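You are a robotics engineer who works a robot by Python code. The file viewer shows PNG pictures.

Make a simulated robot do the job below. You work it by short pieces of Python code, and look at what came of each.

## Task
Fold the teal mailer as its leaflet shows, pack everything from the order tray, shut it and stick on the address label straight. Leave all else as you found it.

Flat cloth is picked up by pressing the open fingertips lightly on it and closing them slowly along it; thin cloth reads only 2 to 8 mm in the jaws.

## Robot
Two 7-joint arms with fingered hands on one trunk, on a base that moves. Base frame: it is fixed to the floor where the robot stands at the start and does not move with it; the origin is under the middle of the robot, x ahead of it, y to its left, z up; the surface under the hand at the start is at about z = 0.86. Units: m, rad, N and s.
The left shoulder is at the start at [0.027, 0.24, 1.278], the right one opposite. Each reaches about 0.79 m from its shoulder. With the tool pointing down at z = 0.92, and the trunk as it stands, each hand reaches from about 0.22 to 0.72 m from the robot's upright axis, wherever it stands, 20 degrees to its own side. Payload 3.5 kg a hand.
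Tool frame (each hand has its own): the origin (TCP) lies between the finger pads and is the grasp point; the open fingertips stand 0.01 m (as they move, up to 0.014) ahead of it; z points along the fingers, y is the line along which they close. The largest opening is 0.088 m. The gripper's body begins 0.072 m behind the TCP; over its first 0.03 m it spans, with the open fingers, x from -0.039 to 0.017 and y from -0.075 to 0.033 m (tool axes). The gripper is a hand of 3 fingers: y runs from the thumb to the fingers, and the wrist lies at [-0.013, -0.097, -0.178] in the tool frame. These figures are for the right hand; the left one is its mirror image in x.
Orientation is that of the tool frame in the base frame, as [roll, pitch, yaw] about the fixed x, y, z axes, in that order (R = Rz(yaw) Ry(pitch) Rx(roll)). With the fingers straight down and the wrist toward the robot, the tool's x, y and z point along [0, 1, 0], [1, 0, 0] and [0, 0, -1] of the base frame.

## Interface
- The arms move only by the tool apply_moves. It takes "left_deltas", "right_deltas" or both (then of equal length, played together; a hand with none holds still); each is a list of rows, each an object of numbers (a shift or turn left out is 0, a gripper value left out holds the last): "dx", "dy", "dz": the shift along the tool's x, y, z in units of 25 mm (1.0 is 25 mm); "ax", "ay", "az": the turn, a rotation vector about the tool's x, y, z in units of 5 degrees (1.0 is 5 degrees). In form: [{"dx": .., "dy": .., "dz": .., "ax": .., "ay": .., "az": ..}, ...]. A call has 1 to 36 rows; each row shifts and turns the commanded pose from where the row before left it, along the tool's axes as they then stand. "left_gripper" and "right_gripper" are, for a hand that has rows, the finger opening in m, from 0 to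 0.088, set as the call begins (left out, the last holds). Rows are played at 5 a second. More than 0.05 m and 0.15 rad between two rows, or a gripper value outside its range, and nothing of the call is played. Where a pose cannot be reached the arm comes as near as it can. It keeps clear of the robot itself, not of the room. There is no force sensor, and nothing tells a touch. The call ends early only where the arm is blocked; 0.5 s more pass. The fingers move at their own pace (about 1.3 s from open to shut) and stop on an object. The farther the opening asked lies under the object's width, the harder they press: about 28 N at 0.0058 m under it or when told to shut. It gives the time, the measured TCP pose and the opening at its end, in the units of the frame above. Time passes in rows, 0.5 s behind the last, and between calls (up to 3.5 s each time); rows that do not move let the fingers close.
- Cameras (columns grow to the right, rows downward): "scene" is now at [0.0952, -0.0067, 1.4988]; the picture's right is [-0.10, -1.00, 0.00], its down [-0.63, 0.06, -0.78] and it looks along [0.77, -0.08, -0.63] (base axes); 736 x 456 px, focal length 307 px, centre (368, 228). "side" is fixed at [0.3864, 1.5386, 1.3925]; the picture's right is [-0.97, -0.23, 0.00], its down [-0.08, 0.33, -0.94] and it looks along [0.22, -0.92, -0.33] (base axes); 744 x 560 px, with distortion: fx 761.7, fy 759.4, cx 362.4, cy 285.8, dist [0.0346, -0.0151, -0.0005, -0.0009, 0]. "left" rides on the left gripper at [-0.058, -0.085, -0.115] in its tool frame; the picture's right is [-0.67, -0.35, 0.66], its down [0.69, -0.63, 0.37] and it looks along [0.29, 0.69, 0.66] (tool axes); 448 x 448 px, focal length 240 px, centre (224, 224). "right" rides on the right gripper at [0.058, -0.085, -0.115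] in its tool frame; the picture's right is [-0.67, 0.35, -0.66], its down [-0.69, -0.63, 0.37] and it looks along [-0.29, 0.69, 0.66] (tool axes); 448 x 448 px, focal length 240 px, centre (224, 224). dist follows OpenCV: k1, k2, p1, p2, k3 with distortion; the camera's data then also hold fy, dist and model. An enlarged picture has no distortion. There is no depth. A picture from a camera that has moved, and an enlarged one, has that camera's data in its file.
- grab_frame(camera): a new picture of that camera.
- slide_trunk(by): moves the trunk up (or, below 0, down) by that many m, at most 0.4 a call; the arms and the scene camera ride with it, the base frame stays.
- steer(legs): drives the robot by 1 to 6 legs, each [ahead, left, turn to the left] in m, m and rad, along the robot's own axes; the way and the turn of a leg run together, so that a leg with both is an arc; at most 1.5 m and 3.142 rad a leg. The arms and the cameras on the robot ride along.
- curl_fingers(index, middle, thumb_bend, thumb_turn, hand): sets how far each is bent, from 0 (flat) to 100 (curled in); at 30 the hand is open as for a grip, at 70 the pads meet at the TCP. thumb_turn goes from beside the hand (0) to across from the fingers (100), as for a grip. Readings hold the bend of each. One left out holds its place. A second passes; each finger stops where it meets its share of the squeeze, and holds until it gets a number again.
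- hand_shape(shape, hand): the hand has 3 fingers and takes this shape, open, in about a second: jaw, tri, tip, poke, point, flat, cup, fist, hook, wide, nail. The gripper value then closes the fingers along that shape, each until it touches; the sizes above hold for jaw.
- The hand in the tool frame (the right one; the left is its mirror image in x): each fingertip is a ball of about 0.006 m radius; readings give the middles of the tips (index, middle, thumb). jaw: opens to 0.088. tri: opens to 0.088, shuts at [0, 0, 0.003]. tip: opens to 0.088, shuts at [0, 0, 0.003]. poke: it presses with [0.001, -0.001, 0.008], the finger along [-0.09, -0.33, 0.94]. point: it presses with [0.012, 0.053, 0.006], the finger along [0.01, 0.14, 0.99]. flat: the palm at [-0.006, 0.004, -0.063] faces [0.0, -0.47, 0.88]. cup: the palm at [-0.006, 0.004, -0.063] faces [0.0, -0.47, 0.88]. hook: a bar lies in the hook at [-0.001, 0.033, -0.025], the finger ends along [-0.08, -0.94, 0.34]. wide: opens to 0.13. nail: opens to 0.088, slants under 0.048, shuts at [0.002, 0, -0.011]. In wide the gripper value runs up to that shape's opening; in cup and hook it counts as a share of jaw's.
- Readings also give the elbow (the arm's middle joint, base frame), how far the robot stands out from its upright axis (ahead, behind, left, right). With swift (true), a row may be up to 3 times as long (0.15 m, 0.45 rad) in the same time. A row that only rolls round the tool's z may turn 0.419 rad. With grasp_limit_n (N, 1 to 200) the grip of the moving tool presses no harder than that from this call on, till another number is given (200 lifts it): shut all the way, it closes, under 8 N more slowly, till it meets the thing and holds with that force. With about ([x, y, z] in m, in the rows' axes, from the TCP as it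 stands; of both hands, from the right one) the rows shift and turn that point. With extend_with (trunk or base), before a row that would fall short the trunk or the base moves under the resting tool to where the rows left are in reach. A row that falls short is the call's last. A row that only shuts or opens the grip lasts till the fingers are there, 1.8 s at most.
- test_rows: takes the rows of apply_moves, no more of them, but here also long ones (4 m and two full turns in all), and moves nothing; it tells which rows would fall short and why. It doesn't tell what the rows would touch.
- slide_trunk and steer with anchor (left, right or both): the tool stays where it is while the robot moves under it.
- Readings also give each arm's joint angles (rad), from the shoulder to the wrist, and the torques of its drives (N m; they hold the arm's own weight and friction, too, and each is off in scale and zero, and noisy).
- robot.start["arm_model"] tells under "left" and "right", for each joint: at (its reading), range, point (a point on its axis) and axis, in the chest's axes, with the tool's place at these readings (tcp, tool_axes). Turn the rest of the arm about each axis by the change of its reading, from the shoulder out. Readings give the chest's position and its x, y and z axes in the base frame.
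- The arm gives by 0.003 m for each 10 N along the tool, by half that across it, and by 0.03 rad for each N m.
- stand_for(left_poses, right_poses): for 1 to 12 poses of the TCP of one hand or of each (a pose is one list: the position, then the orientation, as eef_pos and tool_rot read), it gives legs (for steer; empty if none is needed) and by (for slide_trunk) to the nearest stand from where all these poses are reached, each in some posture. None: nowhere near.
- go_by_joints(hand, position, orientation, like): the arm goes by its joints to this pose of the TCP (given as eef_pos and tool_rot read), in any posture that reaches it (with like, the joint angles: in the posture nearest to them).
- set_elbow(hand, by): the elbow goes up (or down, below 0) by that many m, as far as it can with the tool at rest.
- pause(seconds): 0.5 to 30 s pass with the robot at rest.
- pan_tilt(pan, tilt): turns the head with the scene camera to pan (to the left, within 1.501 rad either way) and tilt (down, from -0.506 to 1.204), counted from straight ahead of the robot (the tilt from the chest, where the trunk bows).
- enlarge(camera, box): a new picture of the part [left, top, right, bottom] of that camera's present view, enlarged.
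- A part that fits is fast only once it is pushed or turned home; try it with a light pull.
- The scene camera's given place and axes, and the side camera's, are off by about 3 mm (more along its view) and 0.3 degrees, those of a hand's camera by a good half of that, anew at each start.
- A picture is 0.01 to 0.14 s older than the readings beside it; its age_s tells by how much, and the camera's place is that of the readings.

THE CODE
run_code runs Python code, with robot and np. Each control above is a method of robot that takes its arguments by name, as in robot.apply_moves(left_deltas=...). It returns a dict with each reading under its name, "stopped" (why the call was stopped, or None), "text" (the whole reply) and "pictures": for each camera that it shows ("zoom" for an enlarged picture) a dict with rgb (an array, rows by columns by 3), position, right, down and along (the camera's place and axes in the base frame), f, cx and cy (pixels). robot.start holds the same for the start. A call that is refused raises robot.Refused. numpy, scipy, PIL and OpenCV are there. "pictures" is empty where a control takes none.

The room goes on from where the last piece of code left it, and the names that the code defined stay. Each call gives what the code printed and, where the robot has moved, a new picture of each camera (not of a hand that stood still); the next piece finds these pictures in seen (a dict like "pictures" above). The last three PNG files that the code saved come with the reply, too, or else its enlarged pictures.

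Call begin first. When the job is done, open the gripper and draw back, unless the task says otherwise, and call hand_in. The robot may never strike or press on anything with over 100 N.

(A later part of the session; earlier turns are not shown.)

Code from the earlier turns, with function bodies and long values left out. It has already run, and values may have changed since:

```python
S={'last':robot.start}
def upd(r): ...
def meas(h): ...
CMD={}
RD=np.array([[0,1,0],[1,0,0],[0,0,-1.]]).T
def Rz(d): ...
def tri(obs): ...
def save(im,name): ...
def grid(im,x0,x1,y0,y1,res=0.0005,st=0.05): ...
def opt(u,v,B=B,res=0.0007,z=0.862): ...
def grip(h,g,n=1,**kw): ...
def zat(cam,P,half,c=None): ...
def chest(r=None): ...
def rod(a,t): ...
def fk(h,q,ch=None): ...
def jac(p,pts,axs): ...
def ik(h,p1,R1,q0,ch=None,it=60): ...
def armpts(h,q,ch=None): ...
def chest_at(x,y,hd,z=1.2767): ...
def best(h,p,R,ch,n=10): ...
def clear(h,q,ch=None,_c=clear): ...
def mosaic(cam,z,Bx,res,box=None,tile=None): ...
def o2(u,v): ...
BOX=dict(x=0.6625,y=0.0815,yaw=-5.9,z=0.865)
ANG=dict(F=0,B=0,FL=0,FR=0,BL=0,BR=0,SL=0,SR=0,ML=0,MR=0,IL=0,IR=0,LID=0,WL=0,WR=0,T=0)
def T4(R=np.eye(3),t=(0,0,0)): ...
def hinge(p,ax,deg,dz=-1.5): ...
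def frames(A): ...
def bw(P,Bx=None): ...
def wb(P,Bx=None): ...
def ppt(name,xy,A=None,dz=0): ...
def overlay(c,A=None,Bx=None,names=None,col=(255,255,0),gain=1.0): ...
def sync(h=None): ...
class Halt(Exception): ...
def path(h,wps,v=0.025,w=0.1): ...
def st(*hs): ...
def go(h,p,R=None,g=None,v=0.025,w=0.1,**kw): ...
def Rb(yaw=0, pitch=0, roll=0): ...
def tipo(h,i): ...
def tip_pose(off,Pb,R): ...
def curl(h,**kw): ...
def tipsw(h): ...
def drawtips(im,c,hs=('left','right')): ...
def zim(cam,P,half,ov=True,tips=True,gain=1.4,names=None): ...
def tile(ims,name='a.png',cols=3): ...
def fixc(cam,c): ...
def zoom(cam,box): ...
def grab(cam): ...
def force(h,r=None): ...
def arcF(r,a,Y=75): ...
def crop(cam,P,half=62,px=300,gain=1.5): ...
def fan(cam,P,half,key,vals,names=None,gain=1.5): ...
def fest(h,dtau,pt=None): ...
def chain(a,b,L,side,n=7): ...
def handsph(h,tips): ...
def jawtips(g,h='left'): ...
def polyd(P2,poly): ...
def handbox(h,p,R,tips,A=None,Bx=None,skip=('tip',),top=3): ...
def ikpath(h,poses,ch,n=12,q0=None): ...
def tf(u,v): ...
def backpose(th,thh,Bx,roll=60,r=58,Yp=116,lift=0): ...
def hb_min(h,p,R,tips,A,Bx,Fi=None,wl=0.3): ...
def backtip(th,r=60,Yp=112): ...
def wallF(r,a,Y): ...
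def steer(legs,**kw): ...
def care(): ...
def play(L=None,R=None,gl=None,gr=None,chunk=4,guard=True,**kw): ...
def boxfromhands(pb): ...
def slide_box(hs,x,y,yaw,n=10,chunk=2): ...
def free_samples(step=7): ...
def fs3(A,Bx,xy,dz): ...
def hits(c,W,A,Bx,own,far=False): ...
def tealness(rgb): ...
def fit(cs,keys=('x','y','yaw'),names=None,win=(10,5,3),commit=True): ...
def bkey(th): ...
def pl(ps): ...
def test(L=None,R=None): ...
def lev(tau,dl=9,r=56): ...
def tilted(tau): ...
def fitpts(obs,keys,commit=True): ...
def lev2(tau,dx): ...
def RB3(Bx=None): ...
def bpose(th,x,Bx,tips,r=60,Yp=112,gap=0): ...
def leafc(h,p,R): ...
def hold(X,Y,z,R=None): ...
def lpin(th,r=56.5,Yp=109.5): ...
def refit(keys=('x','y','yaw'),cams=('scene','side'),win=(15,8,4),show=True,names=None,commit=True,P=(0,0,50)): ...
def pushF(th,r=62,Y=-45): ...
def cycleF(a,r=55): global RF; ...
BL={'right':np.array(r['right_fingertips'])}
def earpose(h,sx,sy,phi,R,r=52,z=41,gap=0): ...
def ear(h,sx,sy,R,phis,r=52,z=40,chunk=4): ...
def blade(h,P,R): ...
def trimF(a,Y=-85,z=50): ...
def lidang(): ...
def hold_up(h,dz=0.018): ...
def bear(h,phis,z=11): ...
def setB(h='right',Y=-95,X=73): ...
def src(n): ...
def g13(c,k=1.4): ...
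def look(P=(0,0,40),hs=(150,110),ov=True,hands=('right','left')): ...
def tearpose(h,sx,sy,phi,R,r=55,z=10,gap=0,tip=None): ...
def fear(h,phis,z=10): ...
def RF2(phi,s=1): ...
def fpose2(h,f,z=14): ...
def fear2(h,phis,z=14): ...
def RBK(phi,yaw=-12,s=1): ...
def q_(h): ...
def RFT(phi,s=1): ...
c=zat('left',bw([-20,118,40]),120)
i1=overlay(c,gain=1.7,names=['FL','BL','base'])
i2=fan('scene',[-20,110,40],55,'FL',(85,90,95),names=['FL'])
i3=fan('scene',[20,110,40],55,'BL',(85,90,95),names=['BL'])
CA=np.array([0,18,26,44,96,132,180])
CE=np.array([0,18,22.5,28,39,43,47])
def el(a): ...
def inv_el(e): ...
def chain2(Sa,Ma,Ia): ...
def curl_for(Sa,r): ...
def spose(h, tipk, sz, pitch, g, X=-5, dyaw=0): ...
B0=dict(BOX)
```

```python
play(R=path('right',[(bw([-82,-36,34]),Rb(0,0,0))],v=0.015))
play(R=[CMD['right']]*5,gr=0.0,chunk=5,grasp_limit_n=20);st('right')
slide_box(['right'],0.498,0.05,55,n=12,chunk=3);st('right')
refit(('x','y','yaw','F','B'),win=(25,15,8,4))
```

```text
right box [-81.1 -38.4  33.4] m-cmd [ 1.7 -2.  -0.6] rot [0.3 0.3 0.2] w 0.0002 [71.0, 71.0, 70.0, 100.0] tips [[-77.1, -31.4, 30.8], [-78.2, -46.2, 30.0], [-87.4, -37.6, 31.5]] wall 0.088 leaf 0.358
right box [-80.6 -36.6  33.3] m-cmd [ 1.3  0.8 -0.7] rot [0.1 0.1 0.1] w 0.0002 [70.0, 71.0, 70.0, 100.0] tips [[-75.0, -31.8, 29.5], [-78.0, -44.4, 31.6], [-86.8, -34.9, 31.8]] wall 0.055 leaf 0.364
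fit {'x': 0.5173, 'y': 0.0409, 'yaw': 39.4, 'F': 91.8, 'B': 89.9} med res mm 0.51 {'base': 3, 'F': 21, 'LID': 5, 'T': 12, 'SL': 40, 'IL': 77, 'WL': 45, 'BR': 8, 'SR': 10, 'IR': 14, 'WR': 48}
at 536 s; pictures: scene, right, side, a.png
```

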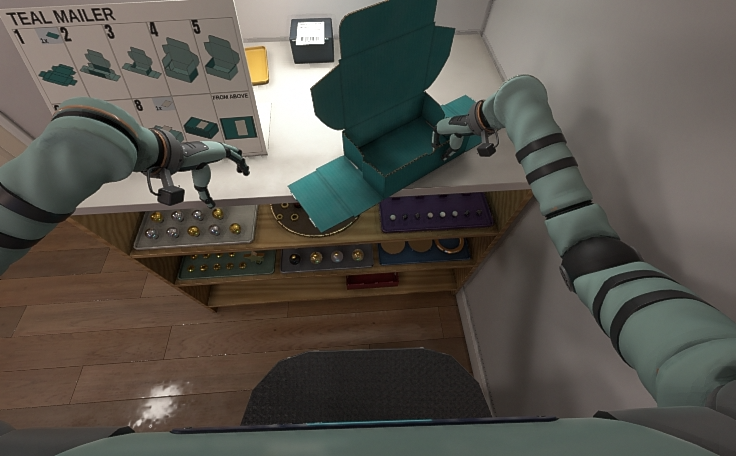

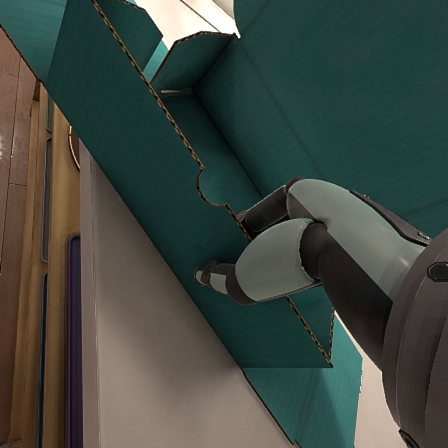

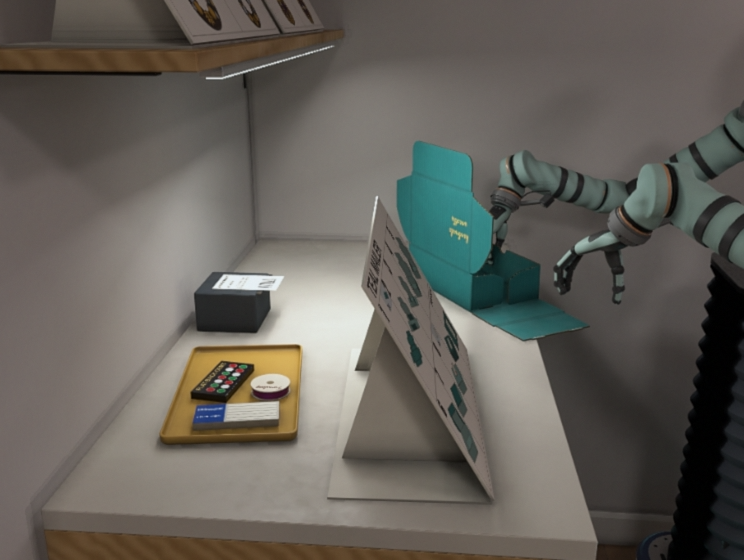

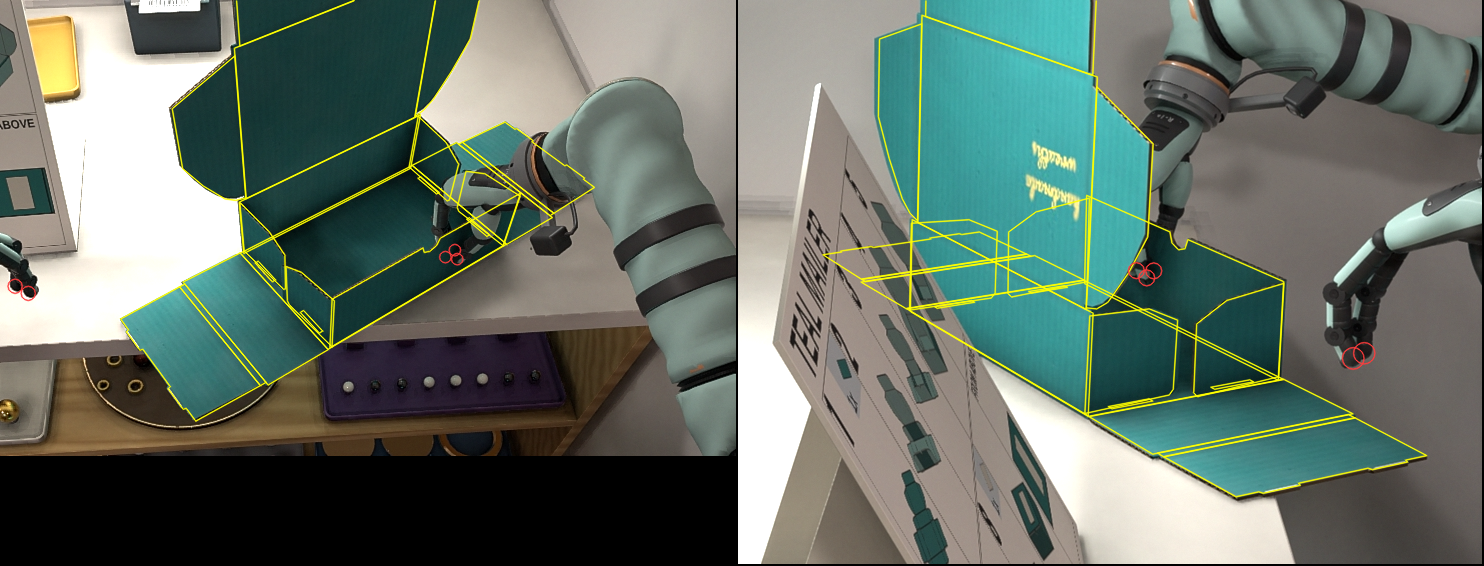

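```python
p,R=CMD['right']
play(R=path('right',[(p+[-0.012,-0.004,0],Rz(9)@R)],v=0.004,w=0.04),chunk=3);st('right')
refit(('x','y','yaw','F','B'),win=(20,10,4),show=False)
play(R=[CMD['right']]*4,gr=0.03,grasp_limit_n=200)
play(R=path('right',[(CMD['right'][0]+[0,0,0.07],None)],v=0.02));st('right')
refit(('x','y','yaw','F','B'),win=(15,8,4))
```

```text
elbow 0.049 -> 0.079
right box [-89.3 -34.3  33.2] m-cmd [ 1.6 -0.5 -0.8] rot [-0.   0.1 -0.2] w 0.0002 [70.0, 71.0, 70.0, 100.0] tips [[-86.1, -27.6, 29.4], [-84.2, -40.5, 30.1], [-95.1, -35.9, 30.8]] wall 0.079 leaf 0.366
fit {'x': 0.4916, 'y': 0.0413, 'yaw': 48.9, 'F': 91.5, 'B': 90.2} med res mm 0.53 {'base': 2, 'F': 12, 'B': 1, 'LID': 5, 'T': 18, 'SL': 42, 'IL': 52, 'WL': 47, 'BR': 7, 'SR': 7, 'IR': 22, 'WR': 51}
right box [-76.2 -38.9 103.4] m-cmd [ 2.3  0.1 -0.6] rot [-0.2  0.  -0.2] w 0.0303 [56.0, 57.0, 56.0, 100.0] tips [[-57.0, -28.8, 100.8], [-53.6, -42.1, 100.7], [-97.7, -44.7, 101.0]] wall 0.068 leaf 0.377
fit {'x': 0.4915, 'y': 0.0412, 'yaw': 49.0, 'F': 91.2, 'B': 90.3} med res mm 0.52 {'base': 3, 'F': 11, 'B': 1, 'LID': 5, 'T': 15, 'SL': 41, 'IL': 67, 'WL': 47, 'BR': 7, 'SR': 11, 'IR': 21, 'WR': 48}
at 542 s; pictures: scene, right, side, a.png
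```

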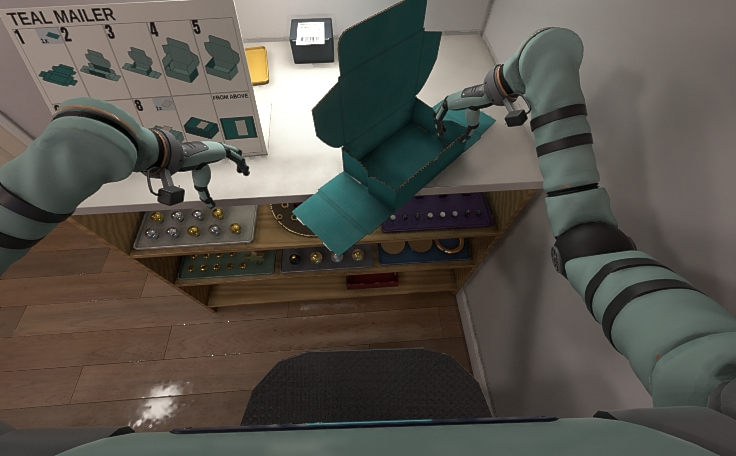

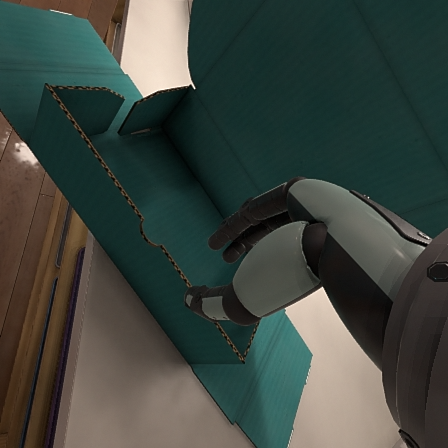

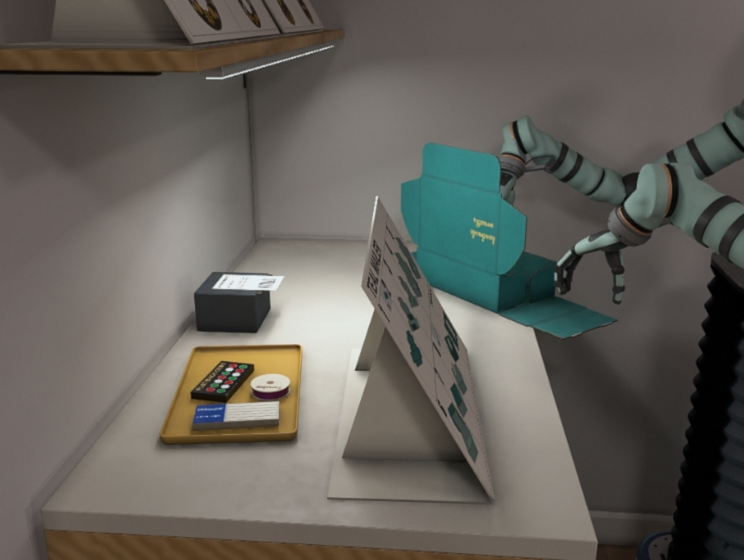

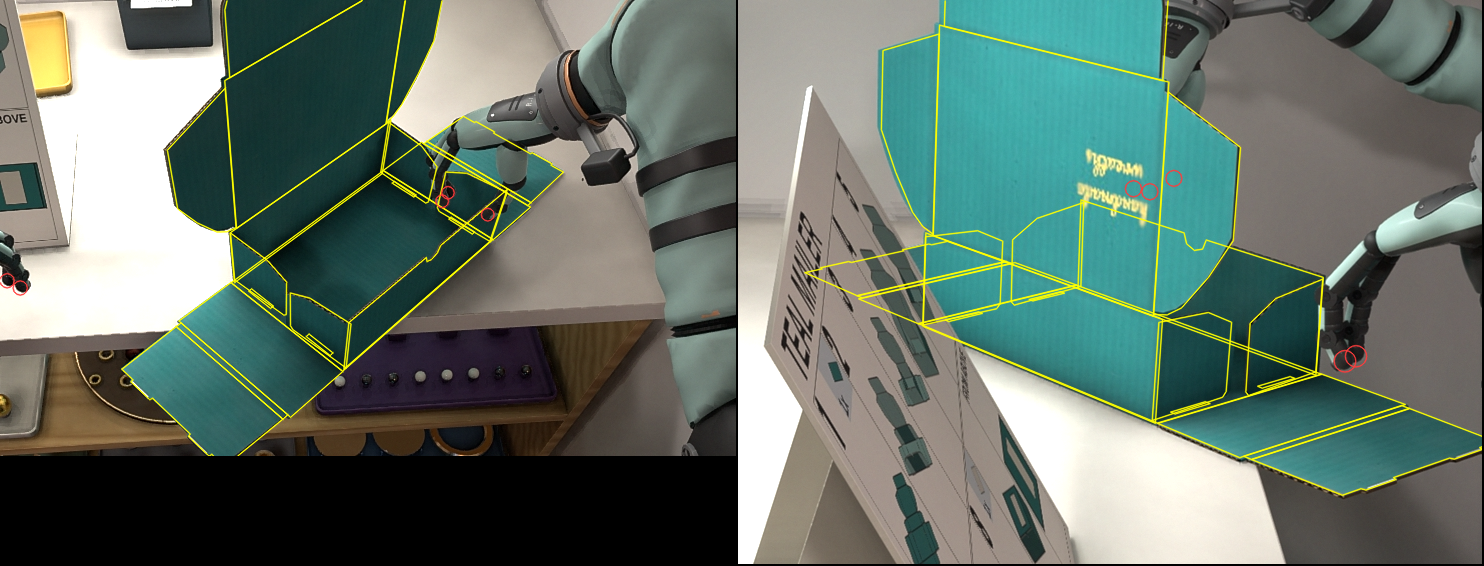

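```python
upd(robot.hand_shape(shape='wide',hand='right'))
RHD=Rb(-12,-0.5,0)
play(R=path('right',[(bw([-4,-30,110]),RHD)]),gr=0.10)
upd(robot.pause(seconds=0.5));tp=np.array(S['last']['right_fingertips']);print(handbox('right',bw([-4,-30,2]),RHD,tp,top=6))
play(R=path('right',[(bw([-4,-30,15]),RHD)],v=0.02));st('right')
play(R=path('right',[(bw([-4,-30,-2.5]),RHD)],v=0.006));st('right');print(q_('right'))
PL=[spose('left','T',(290,-12),55,0.07),spose('left','T',(260,-12),55,0.07),spose('left','T',(215,95),30,0.07),spose('left','T',(110,130),5,0.07),spose('left','F',(190,110),45,0.07),spose('left','T',(133,40),40,0.07),spose('left','T',(133,30),0,0.01)]
print(ikpath('left',PL,None,n=1))
PP=path('left',PL,v=0.08,w=0.3);print(len(PP));test(L=PP[:36])
refit(('x','y','yaw','F','B'),win=(15,8,4))
```

```text
[('base:fdist', 7), ('table:fdist', 10), ('F:thumb', 10), ('base:tdist', 11), ('F:flange', 11), ('F:tdist', 11)]
right box [ -0.8 -31.3  14.5] m-cmd [ 3.1  1.6 -0.5] rot [0.1 0.2 0.3] w 0.1012 [27.0, 26.0, 4.0, 98.0] tips [[53.8, -36.9, 14.9], [52.6, -52.2, 13.7], [-55.5, -19.6, 17.9]] wall 0.116 leaf 0.316
right box [ -3.  -30.1   3.9] m-cmd [0.8 0.7 6.4] rot [ 0.8 -1.1  0.3] w 0.1028 [27.0, 26.0, 4.0, 99.0] tips [[51.6, -35.7, 5.7], [50.7, -52.0, 5.5], [-59.2, -18.6, 5.3]] wall 0.116 leaf 0.316
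(array([ 0.81,  0.22, -0.18,  1.15,  0.92, -1.37,  0.12]), [0.1754, -0.1501, 1.0085])
(np.float64(0.072), {'wall': 0.332, 'leaf': 0.228, 'shelf': 0.397, 'back': 0.551, 'tab': 0.075}, np.float64(0.22), array([-0.07,  0.39, -0.33,  1.89,  2.  , -0.48, -1.42]), array([ 0.65, -0.19, -0.13,  1.5 ,  0.75, -1.75,  0.14]))
17
every row is in reach
fit {'x': 0.4917, 'y': 0.0413, 'yaw': 49.1, 'F': 91.0, 'B': 90.3} med res mm 0.52 {'base': 3, 'F': 11, 'B': 1, 'LID': 4, 'T': 17, 'SL': 41, 'IL': 68, 'WL': 47, 'BR': 7, 'SR': 2, 'IR': 13, 'WR': 48}
at 548 s; pictures: scene, right, side, a.png
```

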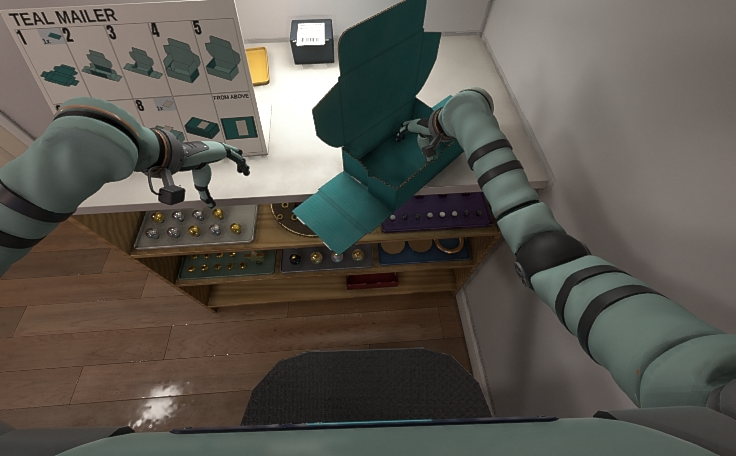

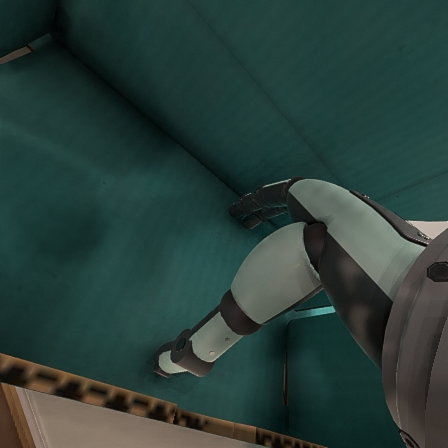

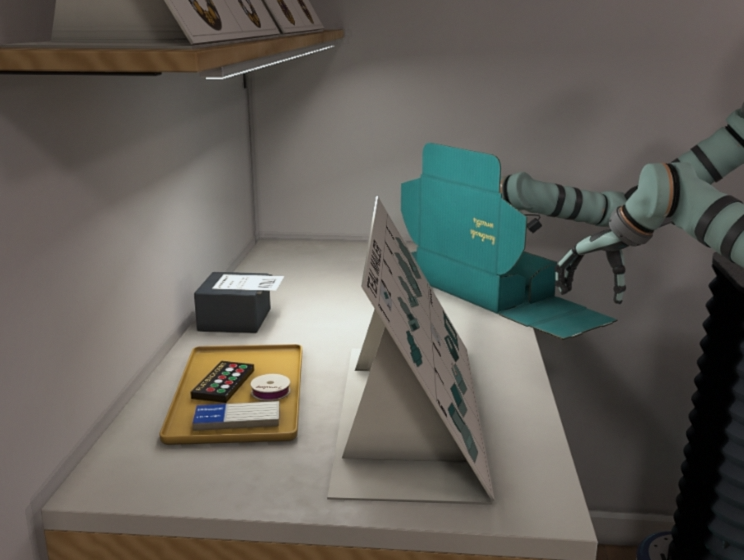

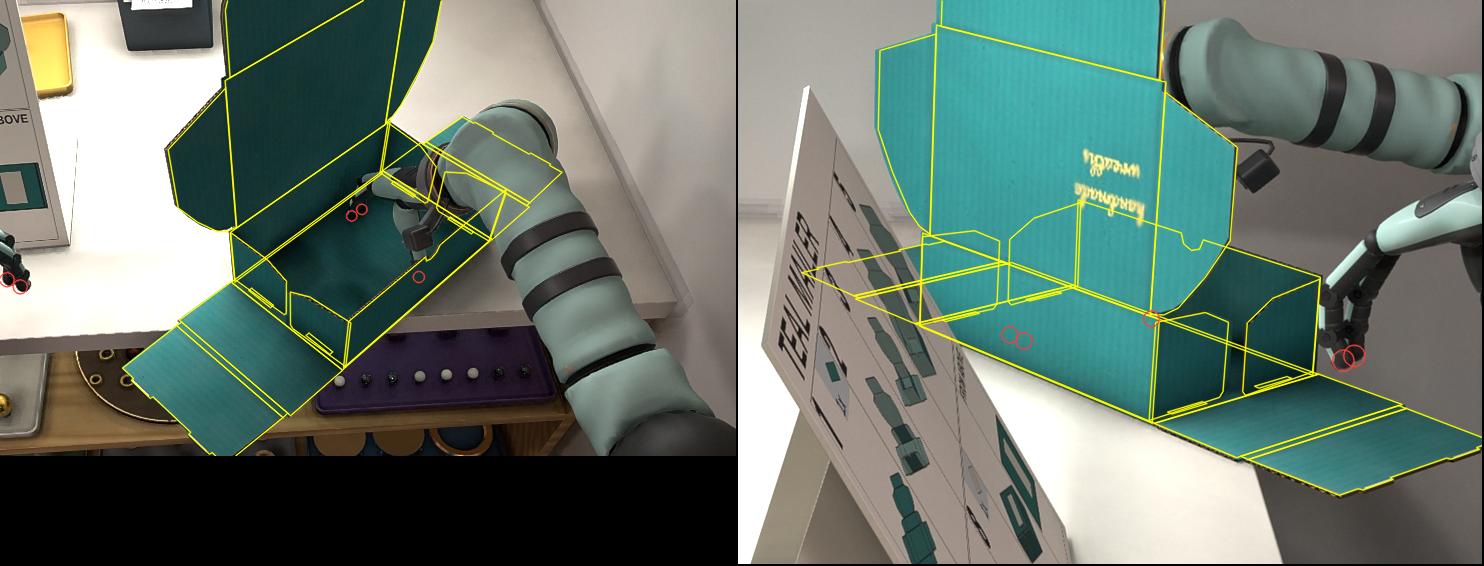

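```python
play(R=path('right',[(bw([-4,-30,14]),None),(bw([-3,-32,14]),Rb(12,-0.5,0))],v=0.01))
play(R=path('right',[(bw([-3,-32,-2.5]),None)],v=0.006));st('right')
print('cam',wb(CMD['right'][0]+CMD['right'][1]@[0.058,-0.085,-0.115]))
def lead(h,P,R,d,tips):
    c=(np.array(tips)@R.T)@RB3()*1000;k=np.argmax(c@np.array(d,float));return bw(P)-R@np.array(tips)[k],R
tl=BL['left'][:2];RT=Rb(-35,25,0)
play(L=path('left',[lead('left',[10,190,150],RT,[1,0,0],tl),lead('left',[60,110,160],RT,[1,0,0],tl)]))
st('left');print(handbox('left',*meas('left'),BL['left']),np.linalg.norm(wb(meas('left')[0]+meas('left')[1]@[-0.058,-0.085,-0.115])-wb(meas('right')[0]+meas('right')[1]@[0.058,-0.085,-0.115])))
play(L=path('left',[lead('left',[78,105,160],RT,[1,0,0],tl)],v=0.008));st('left')
play(L=path('left',[lead('left',[40,120,160],RT,[1,0,0],tl)],v=0.02))
refit(('x','y','yaw','F','B'),win=(15,8,4))
```

```text
right box [ -3.  -33.8   3.2] m-cmd [ 1.4 -1.1  5.7] rot [ 0.9 -0.9 -0. ] w 0.1001 [27.0, 26.0, 11.0, 98.0] tips [[49.3, -16.9, 4.9], [53.8, -31.3, 4.4], [-57.3, -45.1, 4.8]] wall 0.115 leaf 0.304
cam [-97.2166   7.2694 113.2374]
left box [ 23.3 124.7 144.5] m-cmd [-0.2  0.1 -0.8] rot [0.1 0.2 0.2] w 0.0675 [38.0, 38.0, 40.0, 98.0] tips [[52.1, 98.7, 158.0], [60.0, 110.3, 159.0], [-6.8, 145.7, 125.7]] wall 0.338 leaf 0.26
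[('LID:fing', 8), ('WL:fing', 9), ('LID:fdist', 9)] 171.70530711715986
left box [ 42.6 121.9 144.8] m-cmd [-1.   2.4 -0.5] rot [-0.   0.1  0.2] w 0.0675 [38.0, 38.0, 40.0, 98.0] tips [[71.4, 95.9, 158.4], [79.3, 107.5, 159.4], [12.5, 142.8, 125.9]] wall 0.347 leaf 0.243
fit {'x': 0.4919, 'y': 0.0414, 'yaw': 49.0, 'F': 90.7, 'B': 87.2} med res mm 0.44 {'base': 2, 'F': 12, 'LID': 3, 'T': 15, 'SL': 31, 'IL': 50, 'WL': 46, 'BR': 8, 'SR': 9, 'IR': 7, 'WR': 48}
at 558 s; pictures: scene, right, left, side, a.png
```

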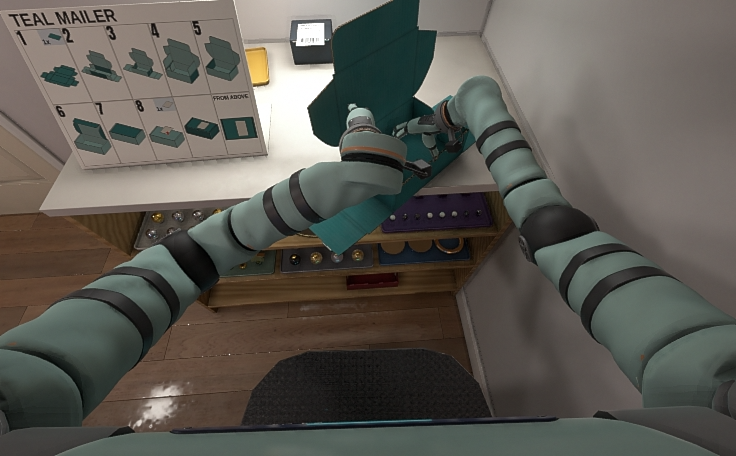

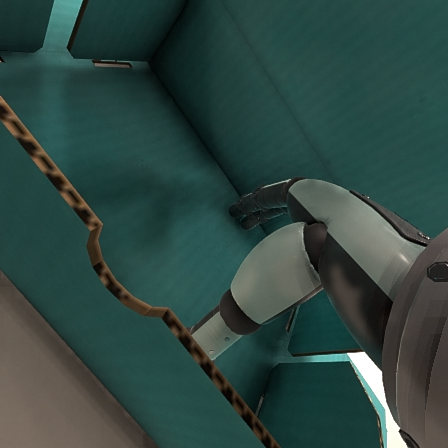

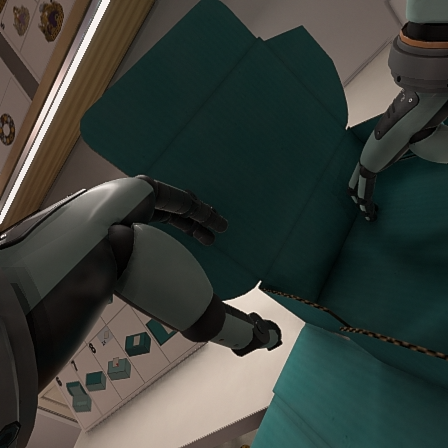

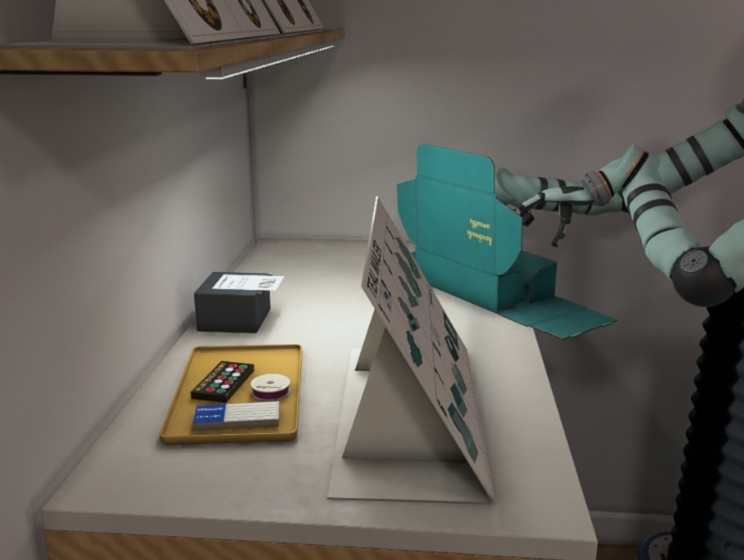

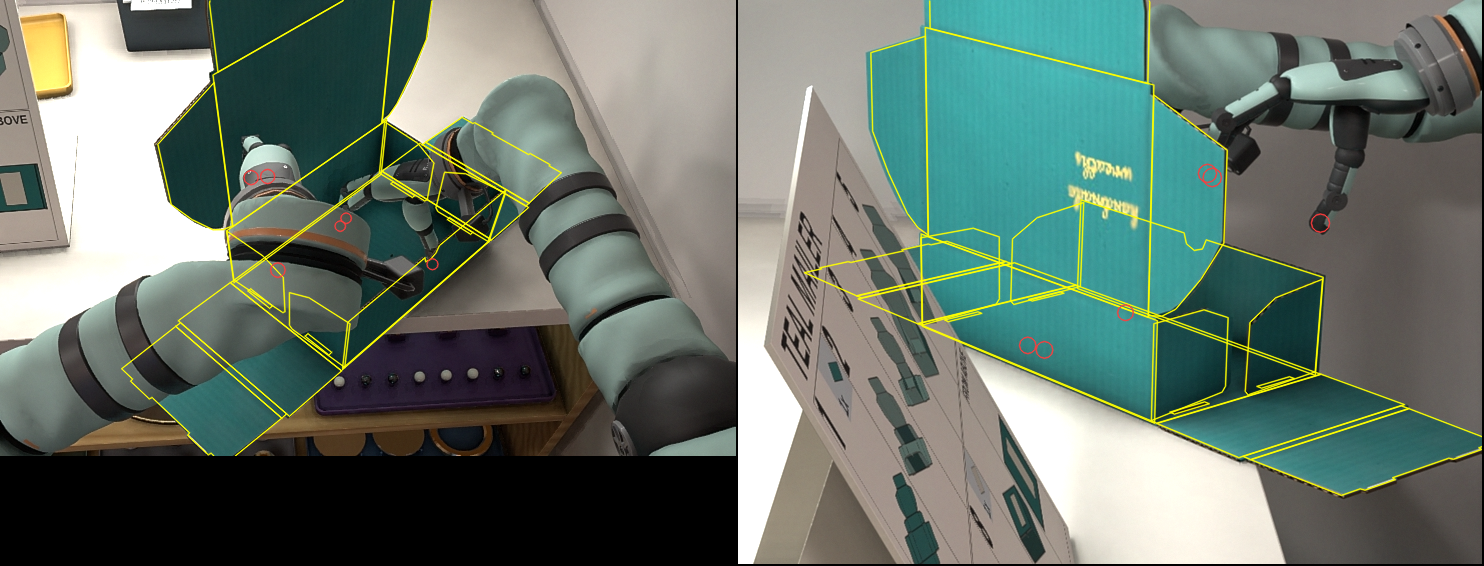

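```python
RT=Rb(-45,0,0)
play(L=path('left',[lead('left',[-55,85,110],RT,[-1,0,0],tl)]))
play(L=path('left',[lead('left',[-62,85,55],RT,[-1,0,0],tl),lead('left',[-76.5,85,55],RT,[-1,0,0],tl)],v=0.012),chunk=8);st('left')
play(L=path('left',[lead('left',[-62,85,57],RT,[-1,0,0],tl),lead('left',[-55,90,115],RT,[-1,0,0],tl)],v=0.02))
refit(('x','y','yaw','F','B'),win=(15,8,4),show=False)
P=path('left',[spose('left','T',(300,90),25,0.068),spose('left','T',(305,20),48,0.068),spose('left','T',(300,-22),50,0.068)])
test(L=P);play(L=P);st('left');print(q_('left'))
look((0,230,20),hs=(110,110),hands=('left',))
```

```text
left box [-101.2  117.3   57.9] m-cmd [ 0.2  0.5 -1. ] rot [0.2 0.1 0.1] w 0.0675 [38.0, 38.0, 40.0, 98.0] tips [[-76.0, 85.2, 53.9], [-65.9, 94.9, 55.0], [-130.4, 146.4, 56.3]] wall 0.269 leaf 0.329
fit {'x': 0.492, 'y': 0.0414, 'yaw': 49.0, 'F': 86.7, 'B': 87.2} med res mm 0.43 {'base': 2, 'F': 13, 'LID': 3, 'T': 15, 'SL': 31, 'IL': 56, 'WL': 38, 'SR': 8, 'IR': 5, 'WR': 46}
every row is in reach
left box [ -5.4 279.4  10.6] m-cmd [-2.4  1.5  0. ] rot [0.2 0.2 0.1] w 0.0675 [38.0, 38.0, 40.0, 98.0] tips [[-10.3, 250.2, 39.1], [3.7, 250.8, 40.0], [-5.5, 304.7, -22.0]] wall 0.516 leaf 0.252
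(array([ 0.09,  0.75, -0.66,  1.94, -0.03,  0.09,  0.56]), [-0.0928, 0.5245, 0.9745])
at 569 s; pictures: scene, left, side, a.png
```

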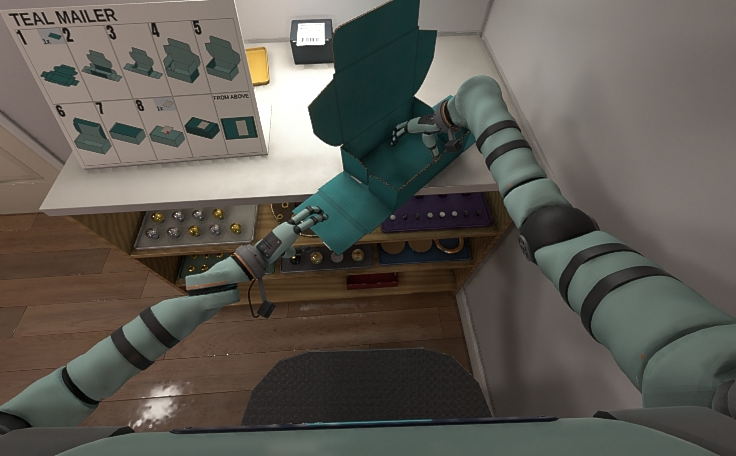

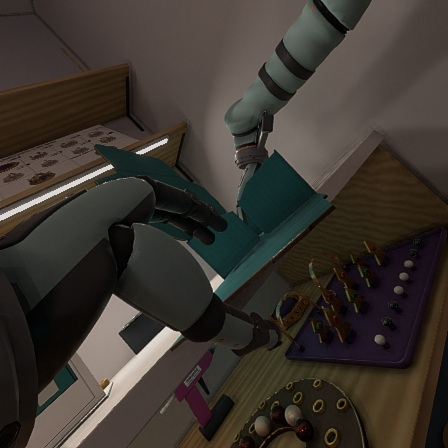

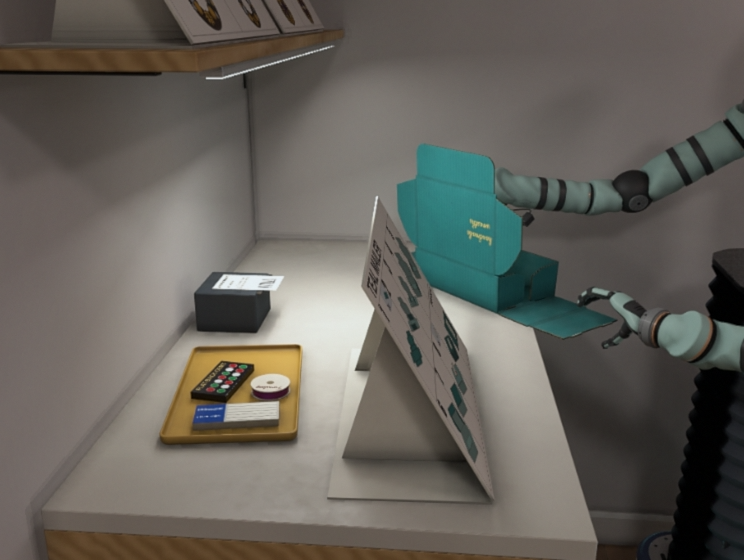

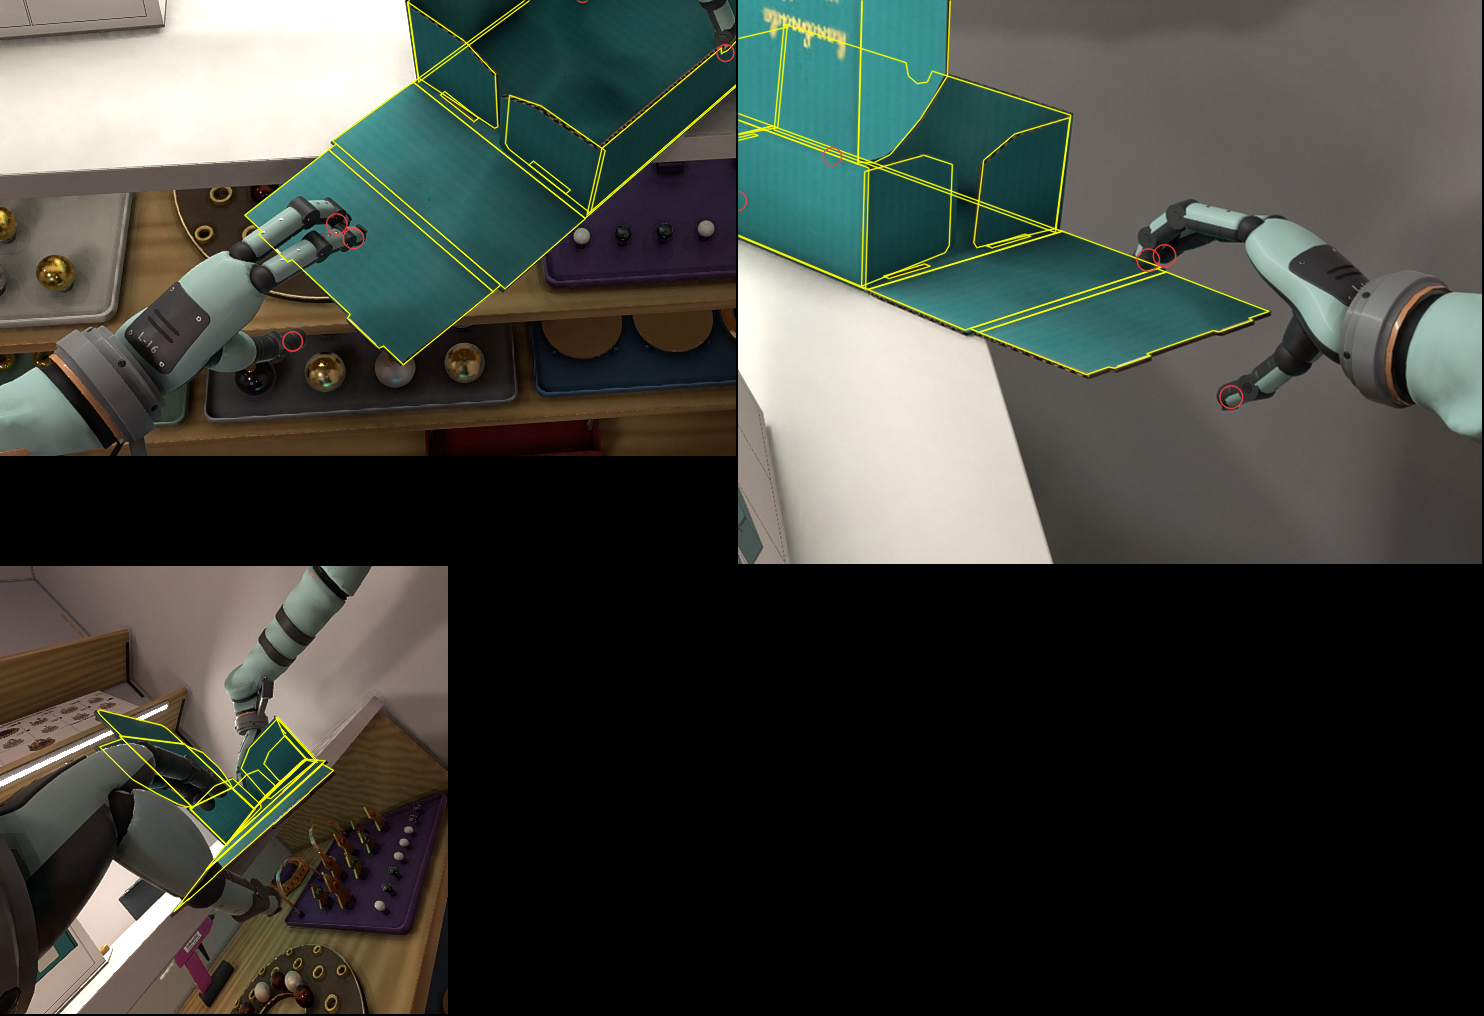

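```python
def thumbpt(Sa,r=50,th=None):
    Ma,Ia=curl_for(Sa,r)
    if th is not None: Ma,Ia=th*0.52,th*0.48
    p0,p1,p2,d,n,_,_=chain2(Sa,Ma,Ia);return p2+r*d+9*n,(Sa,Ma,Ia)
def setside(h,a):
    n='L' if h=='left' else 'R';ANG.update({'S'+n:a[0],'M'+n:a[1],'I'+n:a[2]})
def stage1(h,Ss,g=0.068):
    P=[spose(h,'T',thumbpt(s)[0],np.interp(s,[0,15,70],[50,48,15]),g) for s in Ss]
    play(**{'L' if h=='left' else 'R':P});setside(h,thumbpt(Ss[-1])[1])
play(L=path('left',[spose('left','T',(252,-22),50,0.068)],v=0.012));st('left')
stage1('left',(0,4,8,13,18,24,30));st()
i1=zim('side',bw([0,190,50]),100)
stage1('left',(36,43,50));st();print(q_('left'))
tile([i1,zim('side',bw([0,190,50]),100),zim('scene',bw([0,150,50]),110),overlay(grab('left'),gain=1.5)],cols=2)
```

```text
left box [ -7.1 230.1  11.7] m-cmd [-2.5 -0.6  1.1] rot [0.2 0.3 0.1] w 0.0673 [38.0, 38.0, 40.0, 98.0] tips [[-12.0, 200.8, 40.1], [2.0, 201.4, 41.0], [-7.2, 255.2, -21.9]] wall 0.477 leaf 0.241
left box [ -4.3 202.5  99.3] m-cmd [-1.3  2.  -2.2] rot [ 0.3 -0.1 -0.2] w 0.0696 [38.0, 38.0, 38.0, 98.0] tips [[-9.4, 168.4, 121.7], [4.6, 168.8, 122.8], [-3.8, 234.3, 71.7]] wall 0.449 leaf 0.26
right box [ -1.5 -33.4   3.8] m-cmd [2.3 0.4 6.3] rot [ 1.2 -1.3 -0. ] w 0.1006 [27.0, 26.0, 7.0, 97.0] tips [[50.7, -16.5, 5.9], [55.5, -29.8, 5.5], [-57.5, -42.5, 4.8]] wall 0.114 leaf 0.305
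left box [ -5.  158.1 127.2] m-cmd [ 0.3 -0.3 -1.6] rot [0.1 0.1 0.1] w 0.0682 [38.0, 38.0, 39.0, 99.0] tips [[-9.9, 120.1, 142.1], [4.1, 120.3, 143.1], [-4.8, 195.0, 106.8]] wall 0.409 leaf 0.273
right box [ -1.7 -33.2   3.6] m-cmd [2.1 0.4 6.1] rot [ 1.  -1.2 -0.1] w 0.1007 [27.0, 26.0, 9.0, 97.0] tips [[50.6, -16.4, 5.5], [55.3, -29.7, 5.1], [-56.8, -42.5, 4.4]] wall 0.114 leaf 0.304
(array([ 0.93,  0.81, -0.98,  2.01,  0.74, -0.83,  0.94]), [0.1142, 0.5112, 1.0867])
at 574 s; pictures: scene, left, side, a.png
```

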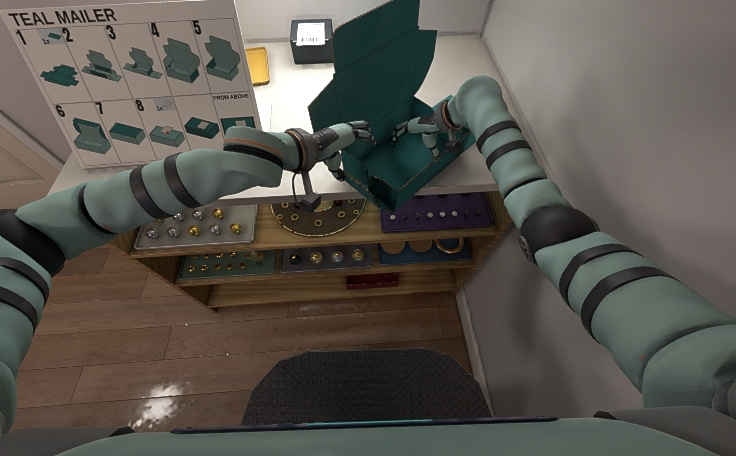

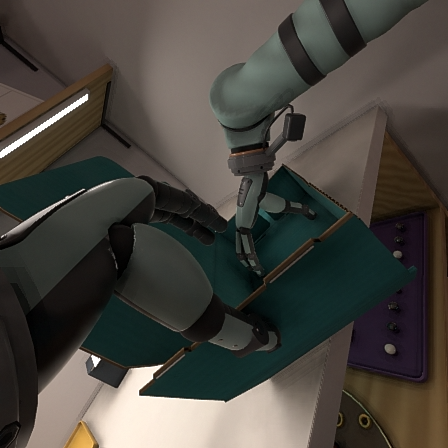

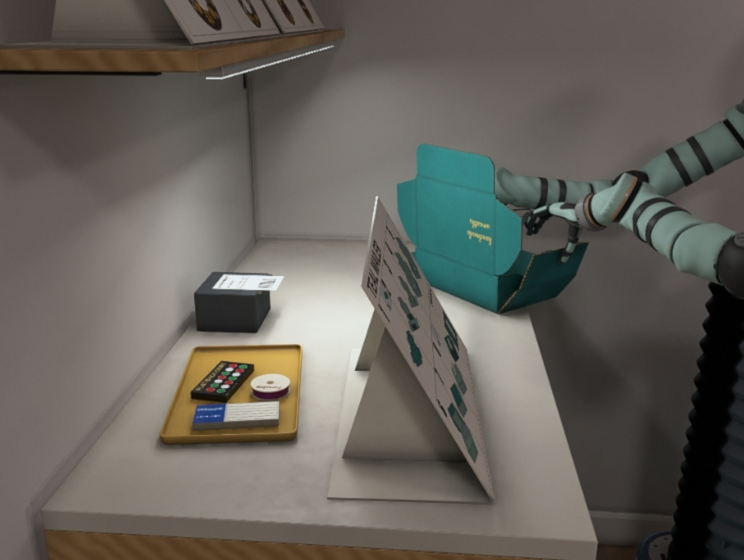

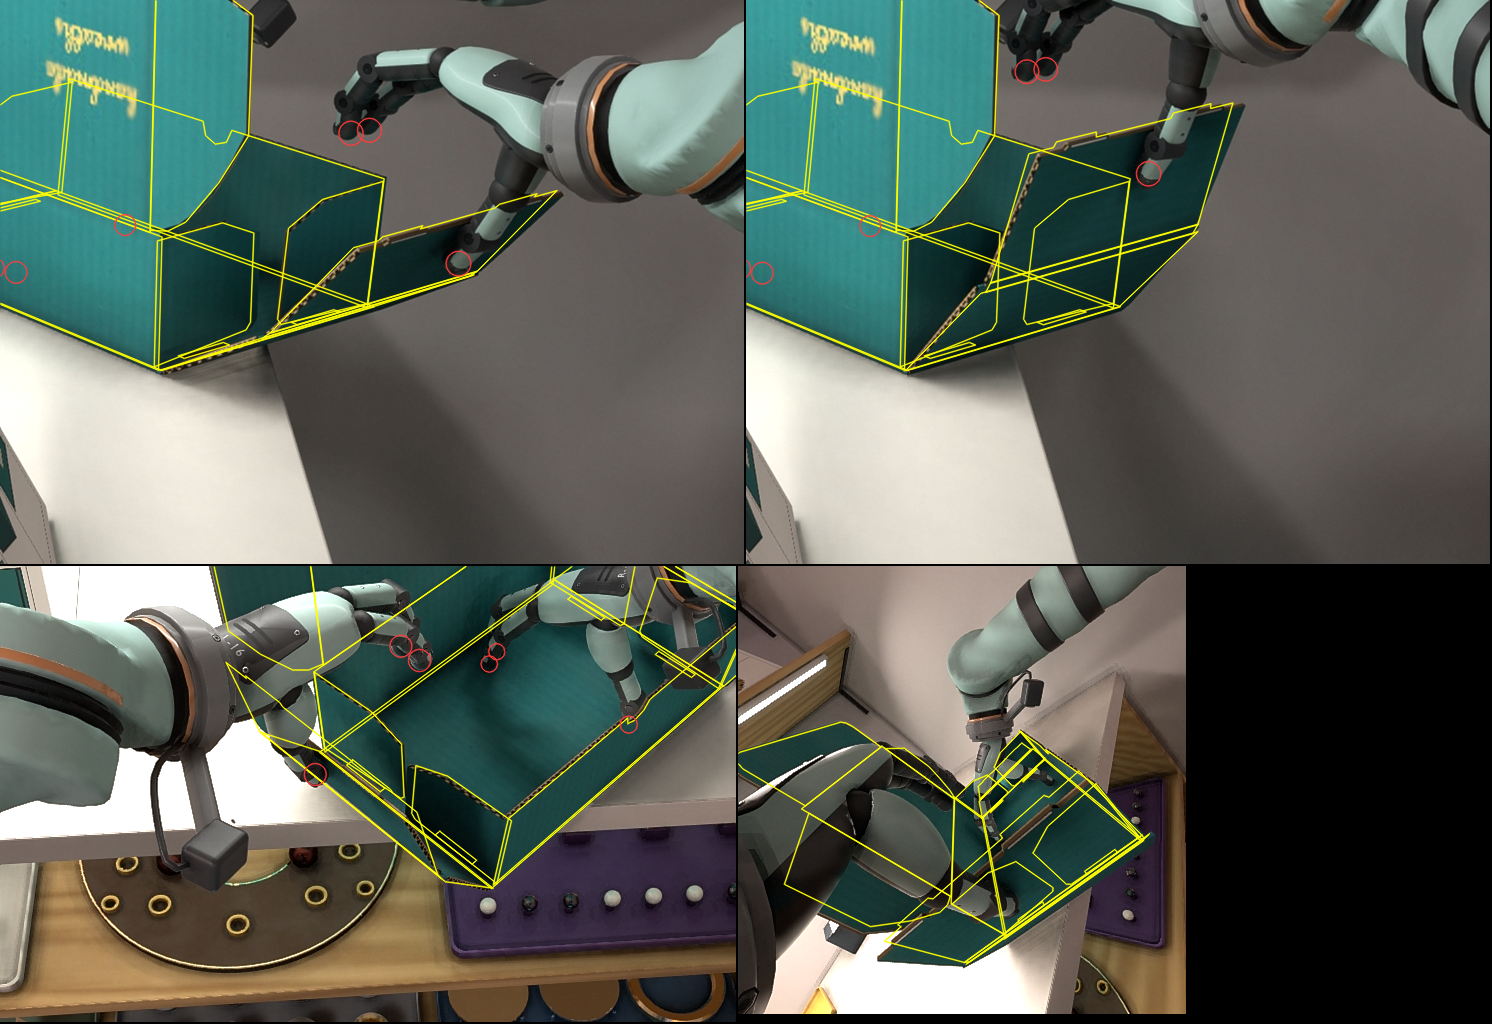

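```python
def st1b(h,items):
    for Sa,th,pitch,g in items:
        pt,a=thumbpt(Sa,th=th);k='L' if h=='left' else 'R'
        play(**{k:path(h,[spose(h,'T',pt,pitch,g)],v=0.012),'g'+k.lower():g});setside(h,a)
st1b('left',[(58,None,22,0.055),(66,None,18,0.042),(74,None,15,0.03),(82,None,15,0.03),(90,48,15,0.03)]);st();print(q_('left'))
look((0,110,70),hs=(110,100),hands=('left','right'))
```

```text
left box [ -4.4  71.3 126.4] m-cmd [-0.3  1.1 -0.3] rot [ 0.   0.4 -0. ] w 0.0303 [57.0, 56.0, 56.0, 100.0] tips [[-9.7, 50.0, 129.1], [5.0, 50.1, 128.8], [-5.2, 92.5, 118.2]] wall 0.336 leaf 0.272
right box [ -1.3 -33.    5.1] m-cmd [2.2 0.8 7.6] rot [ 1.2 -1.1  0. ] w 0.1001 [27.0, 26.0, 7.0, 98.0] tips [[50.9, -16.1, 7.1], [55.6, -29.8, 6.5], [-56.1, -45.7, 5.8]] wall 0.113 leaf 0.305
(array([ 1.25,  0.57, -1.11,  1.58,  1.1 , -0.94,  0.8 ]), [0.1866, 0.428, 1.1334])
at 579 s; pictures: scene, left, side, a.png
```

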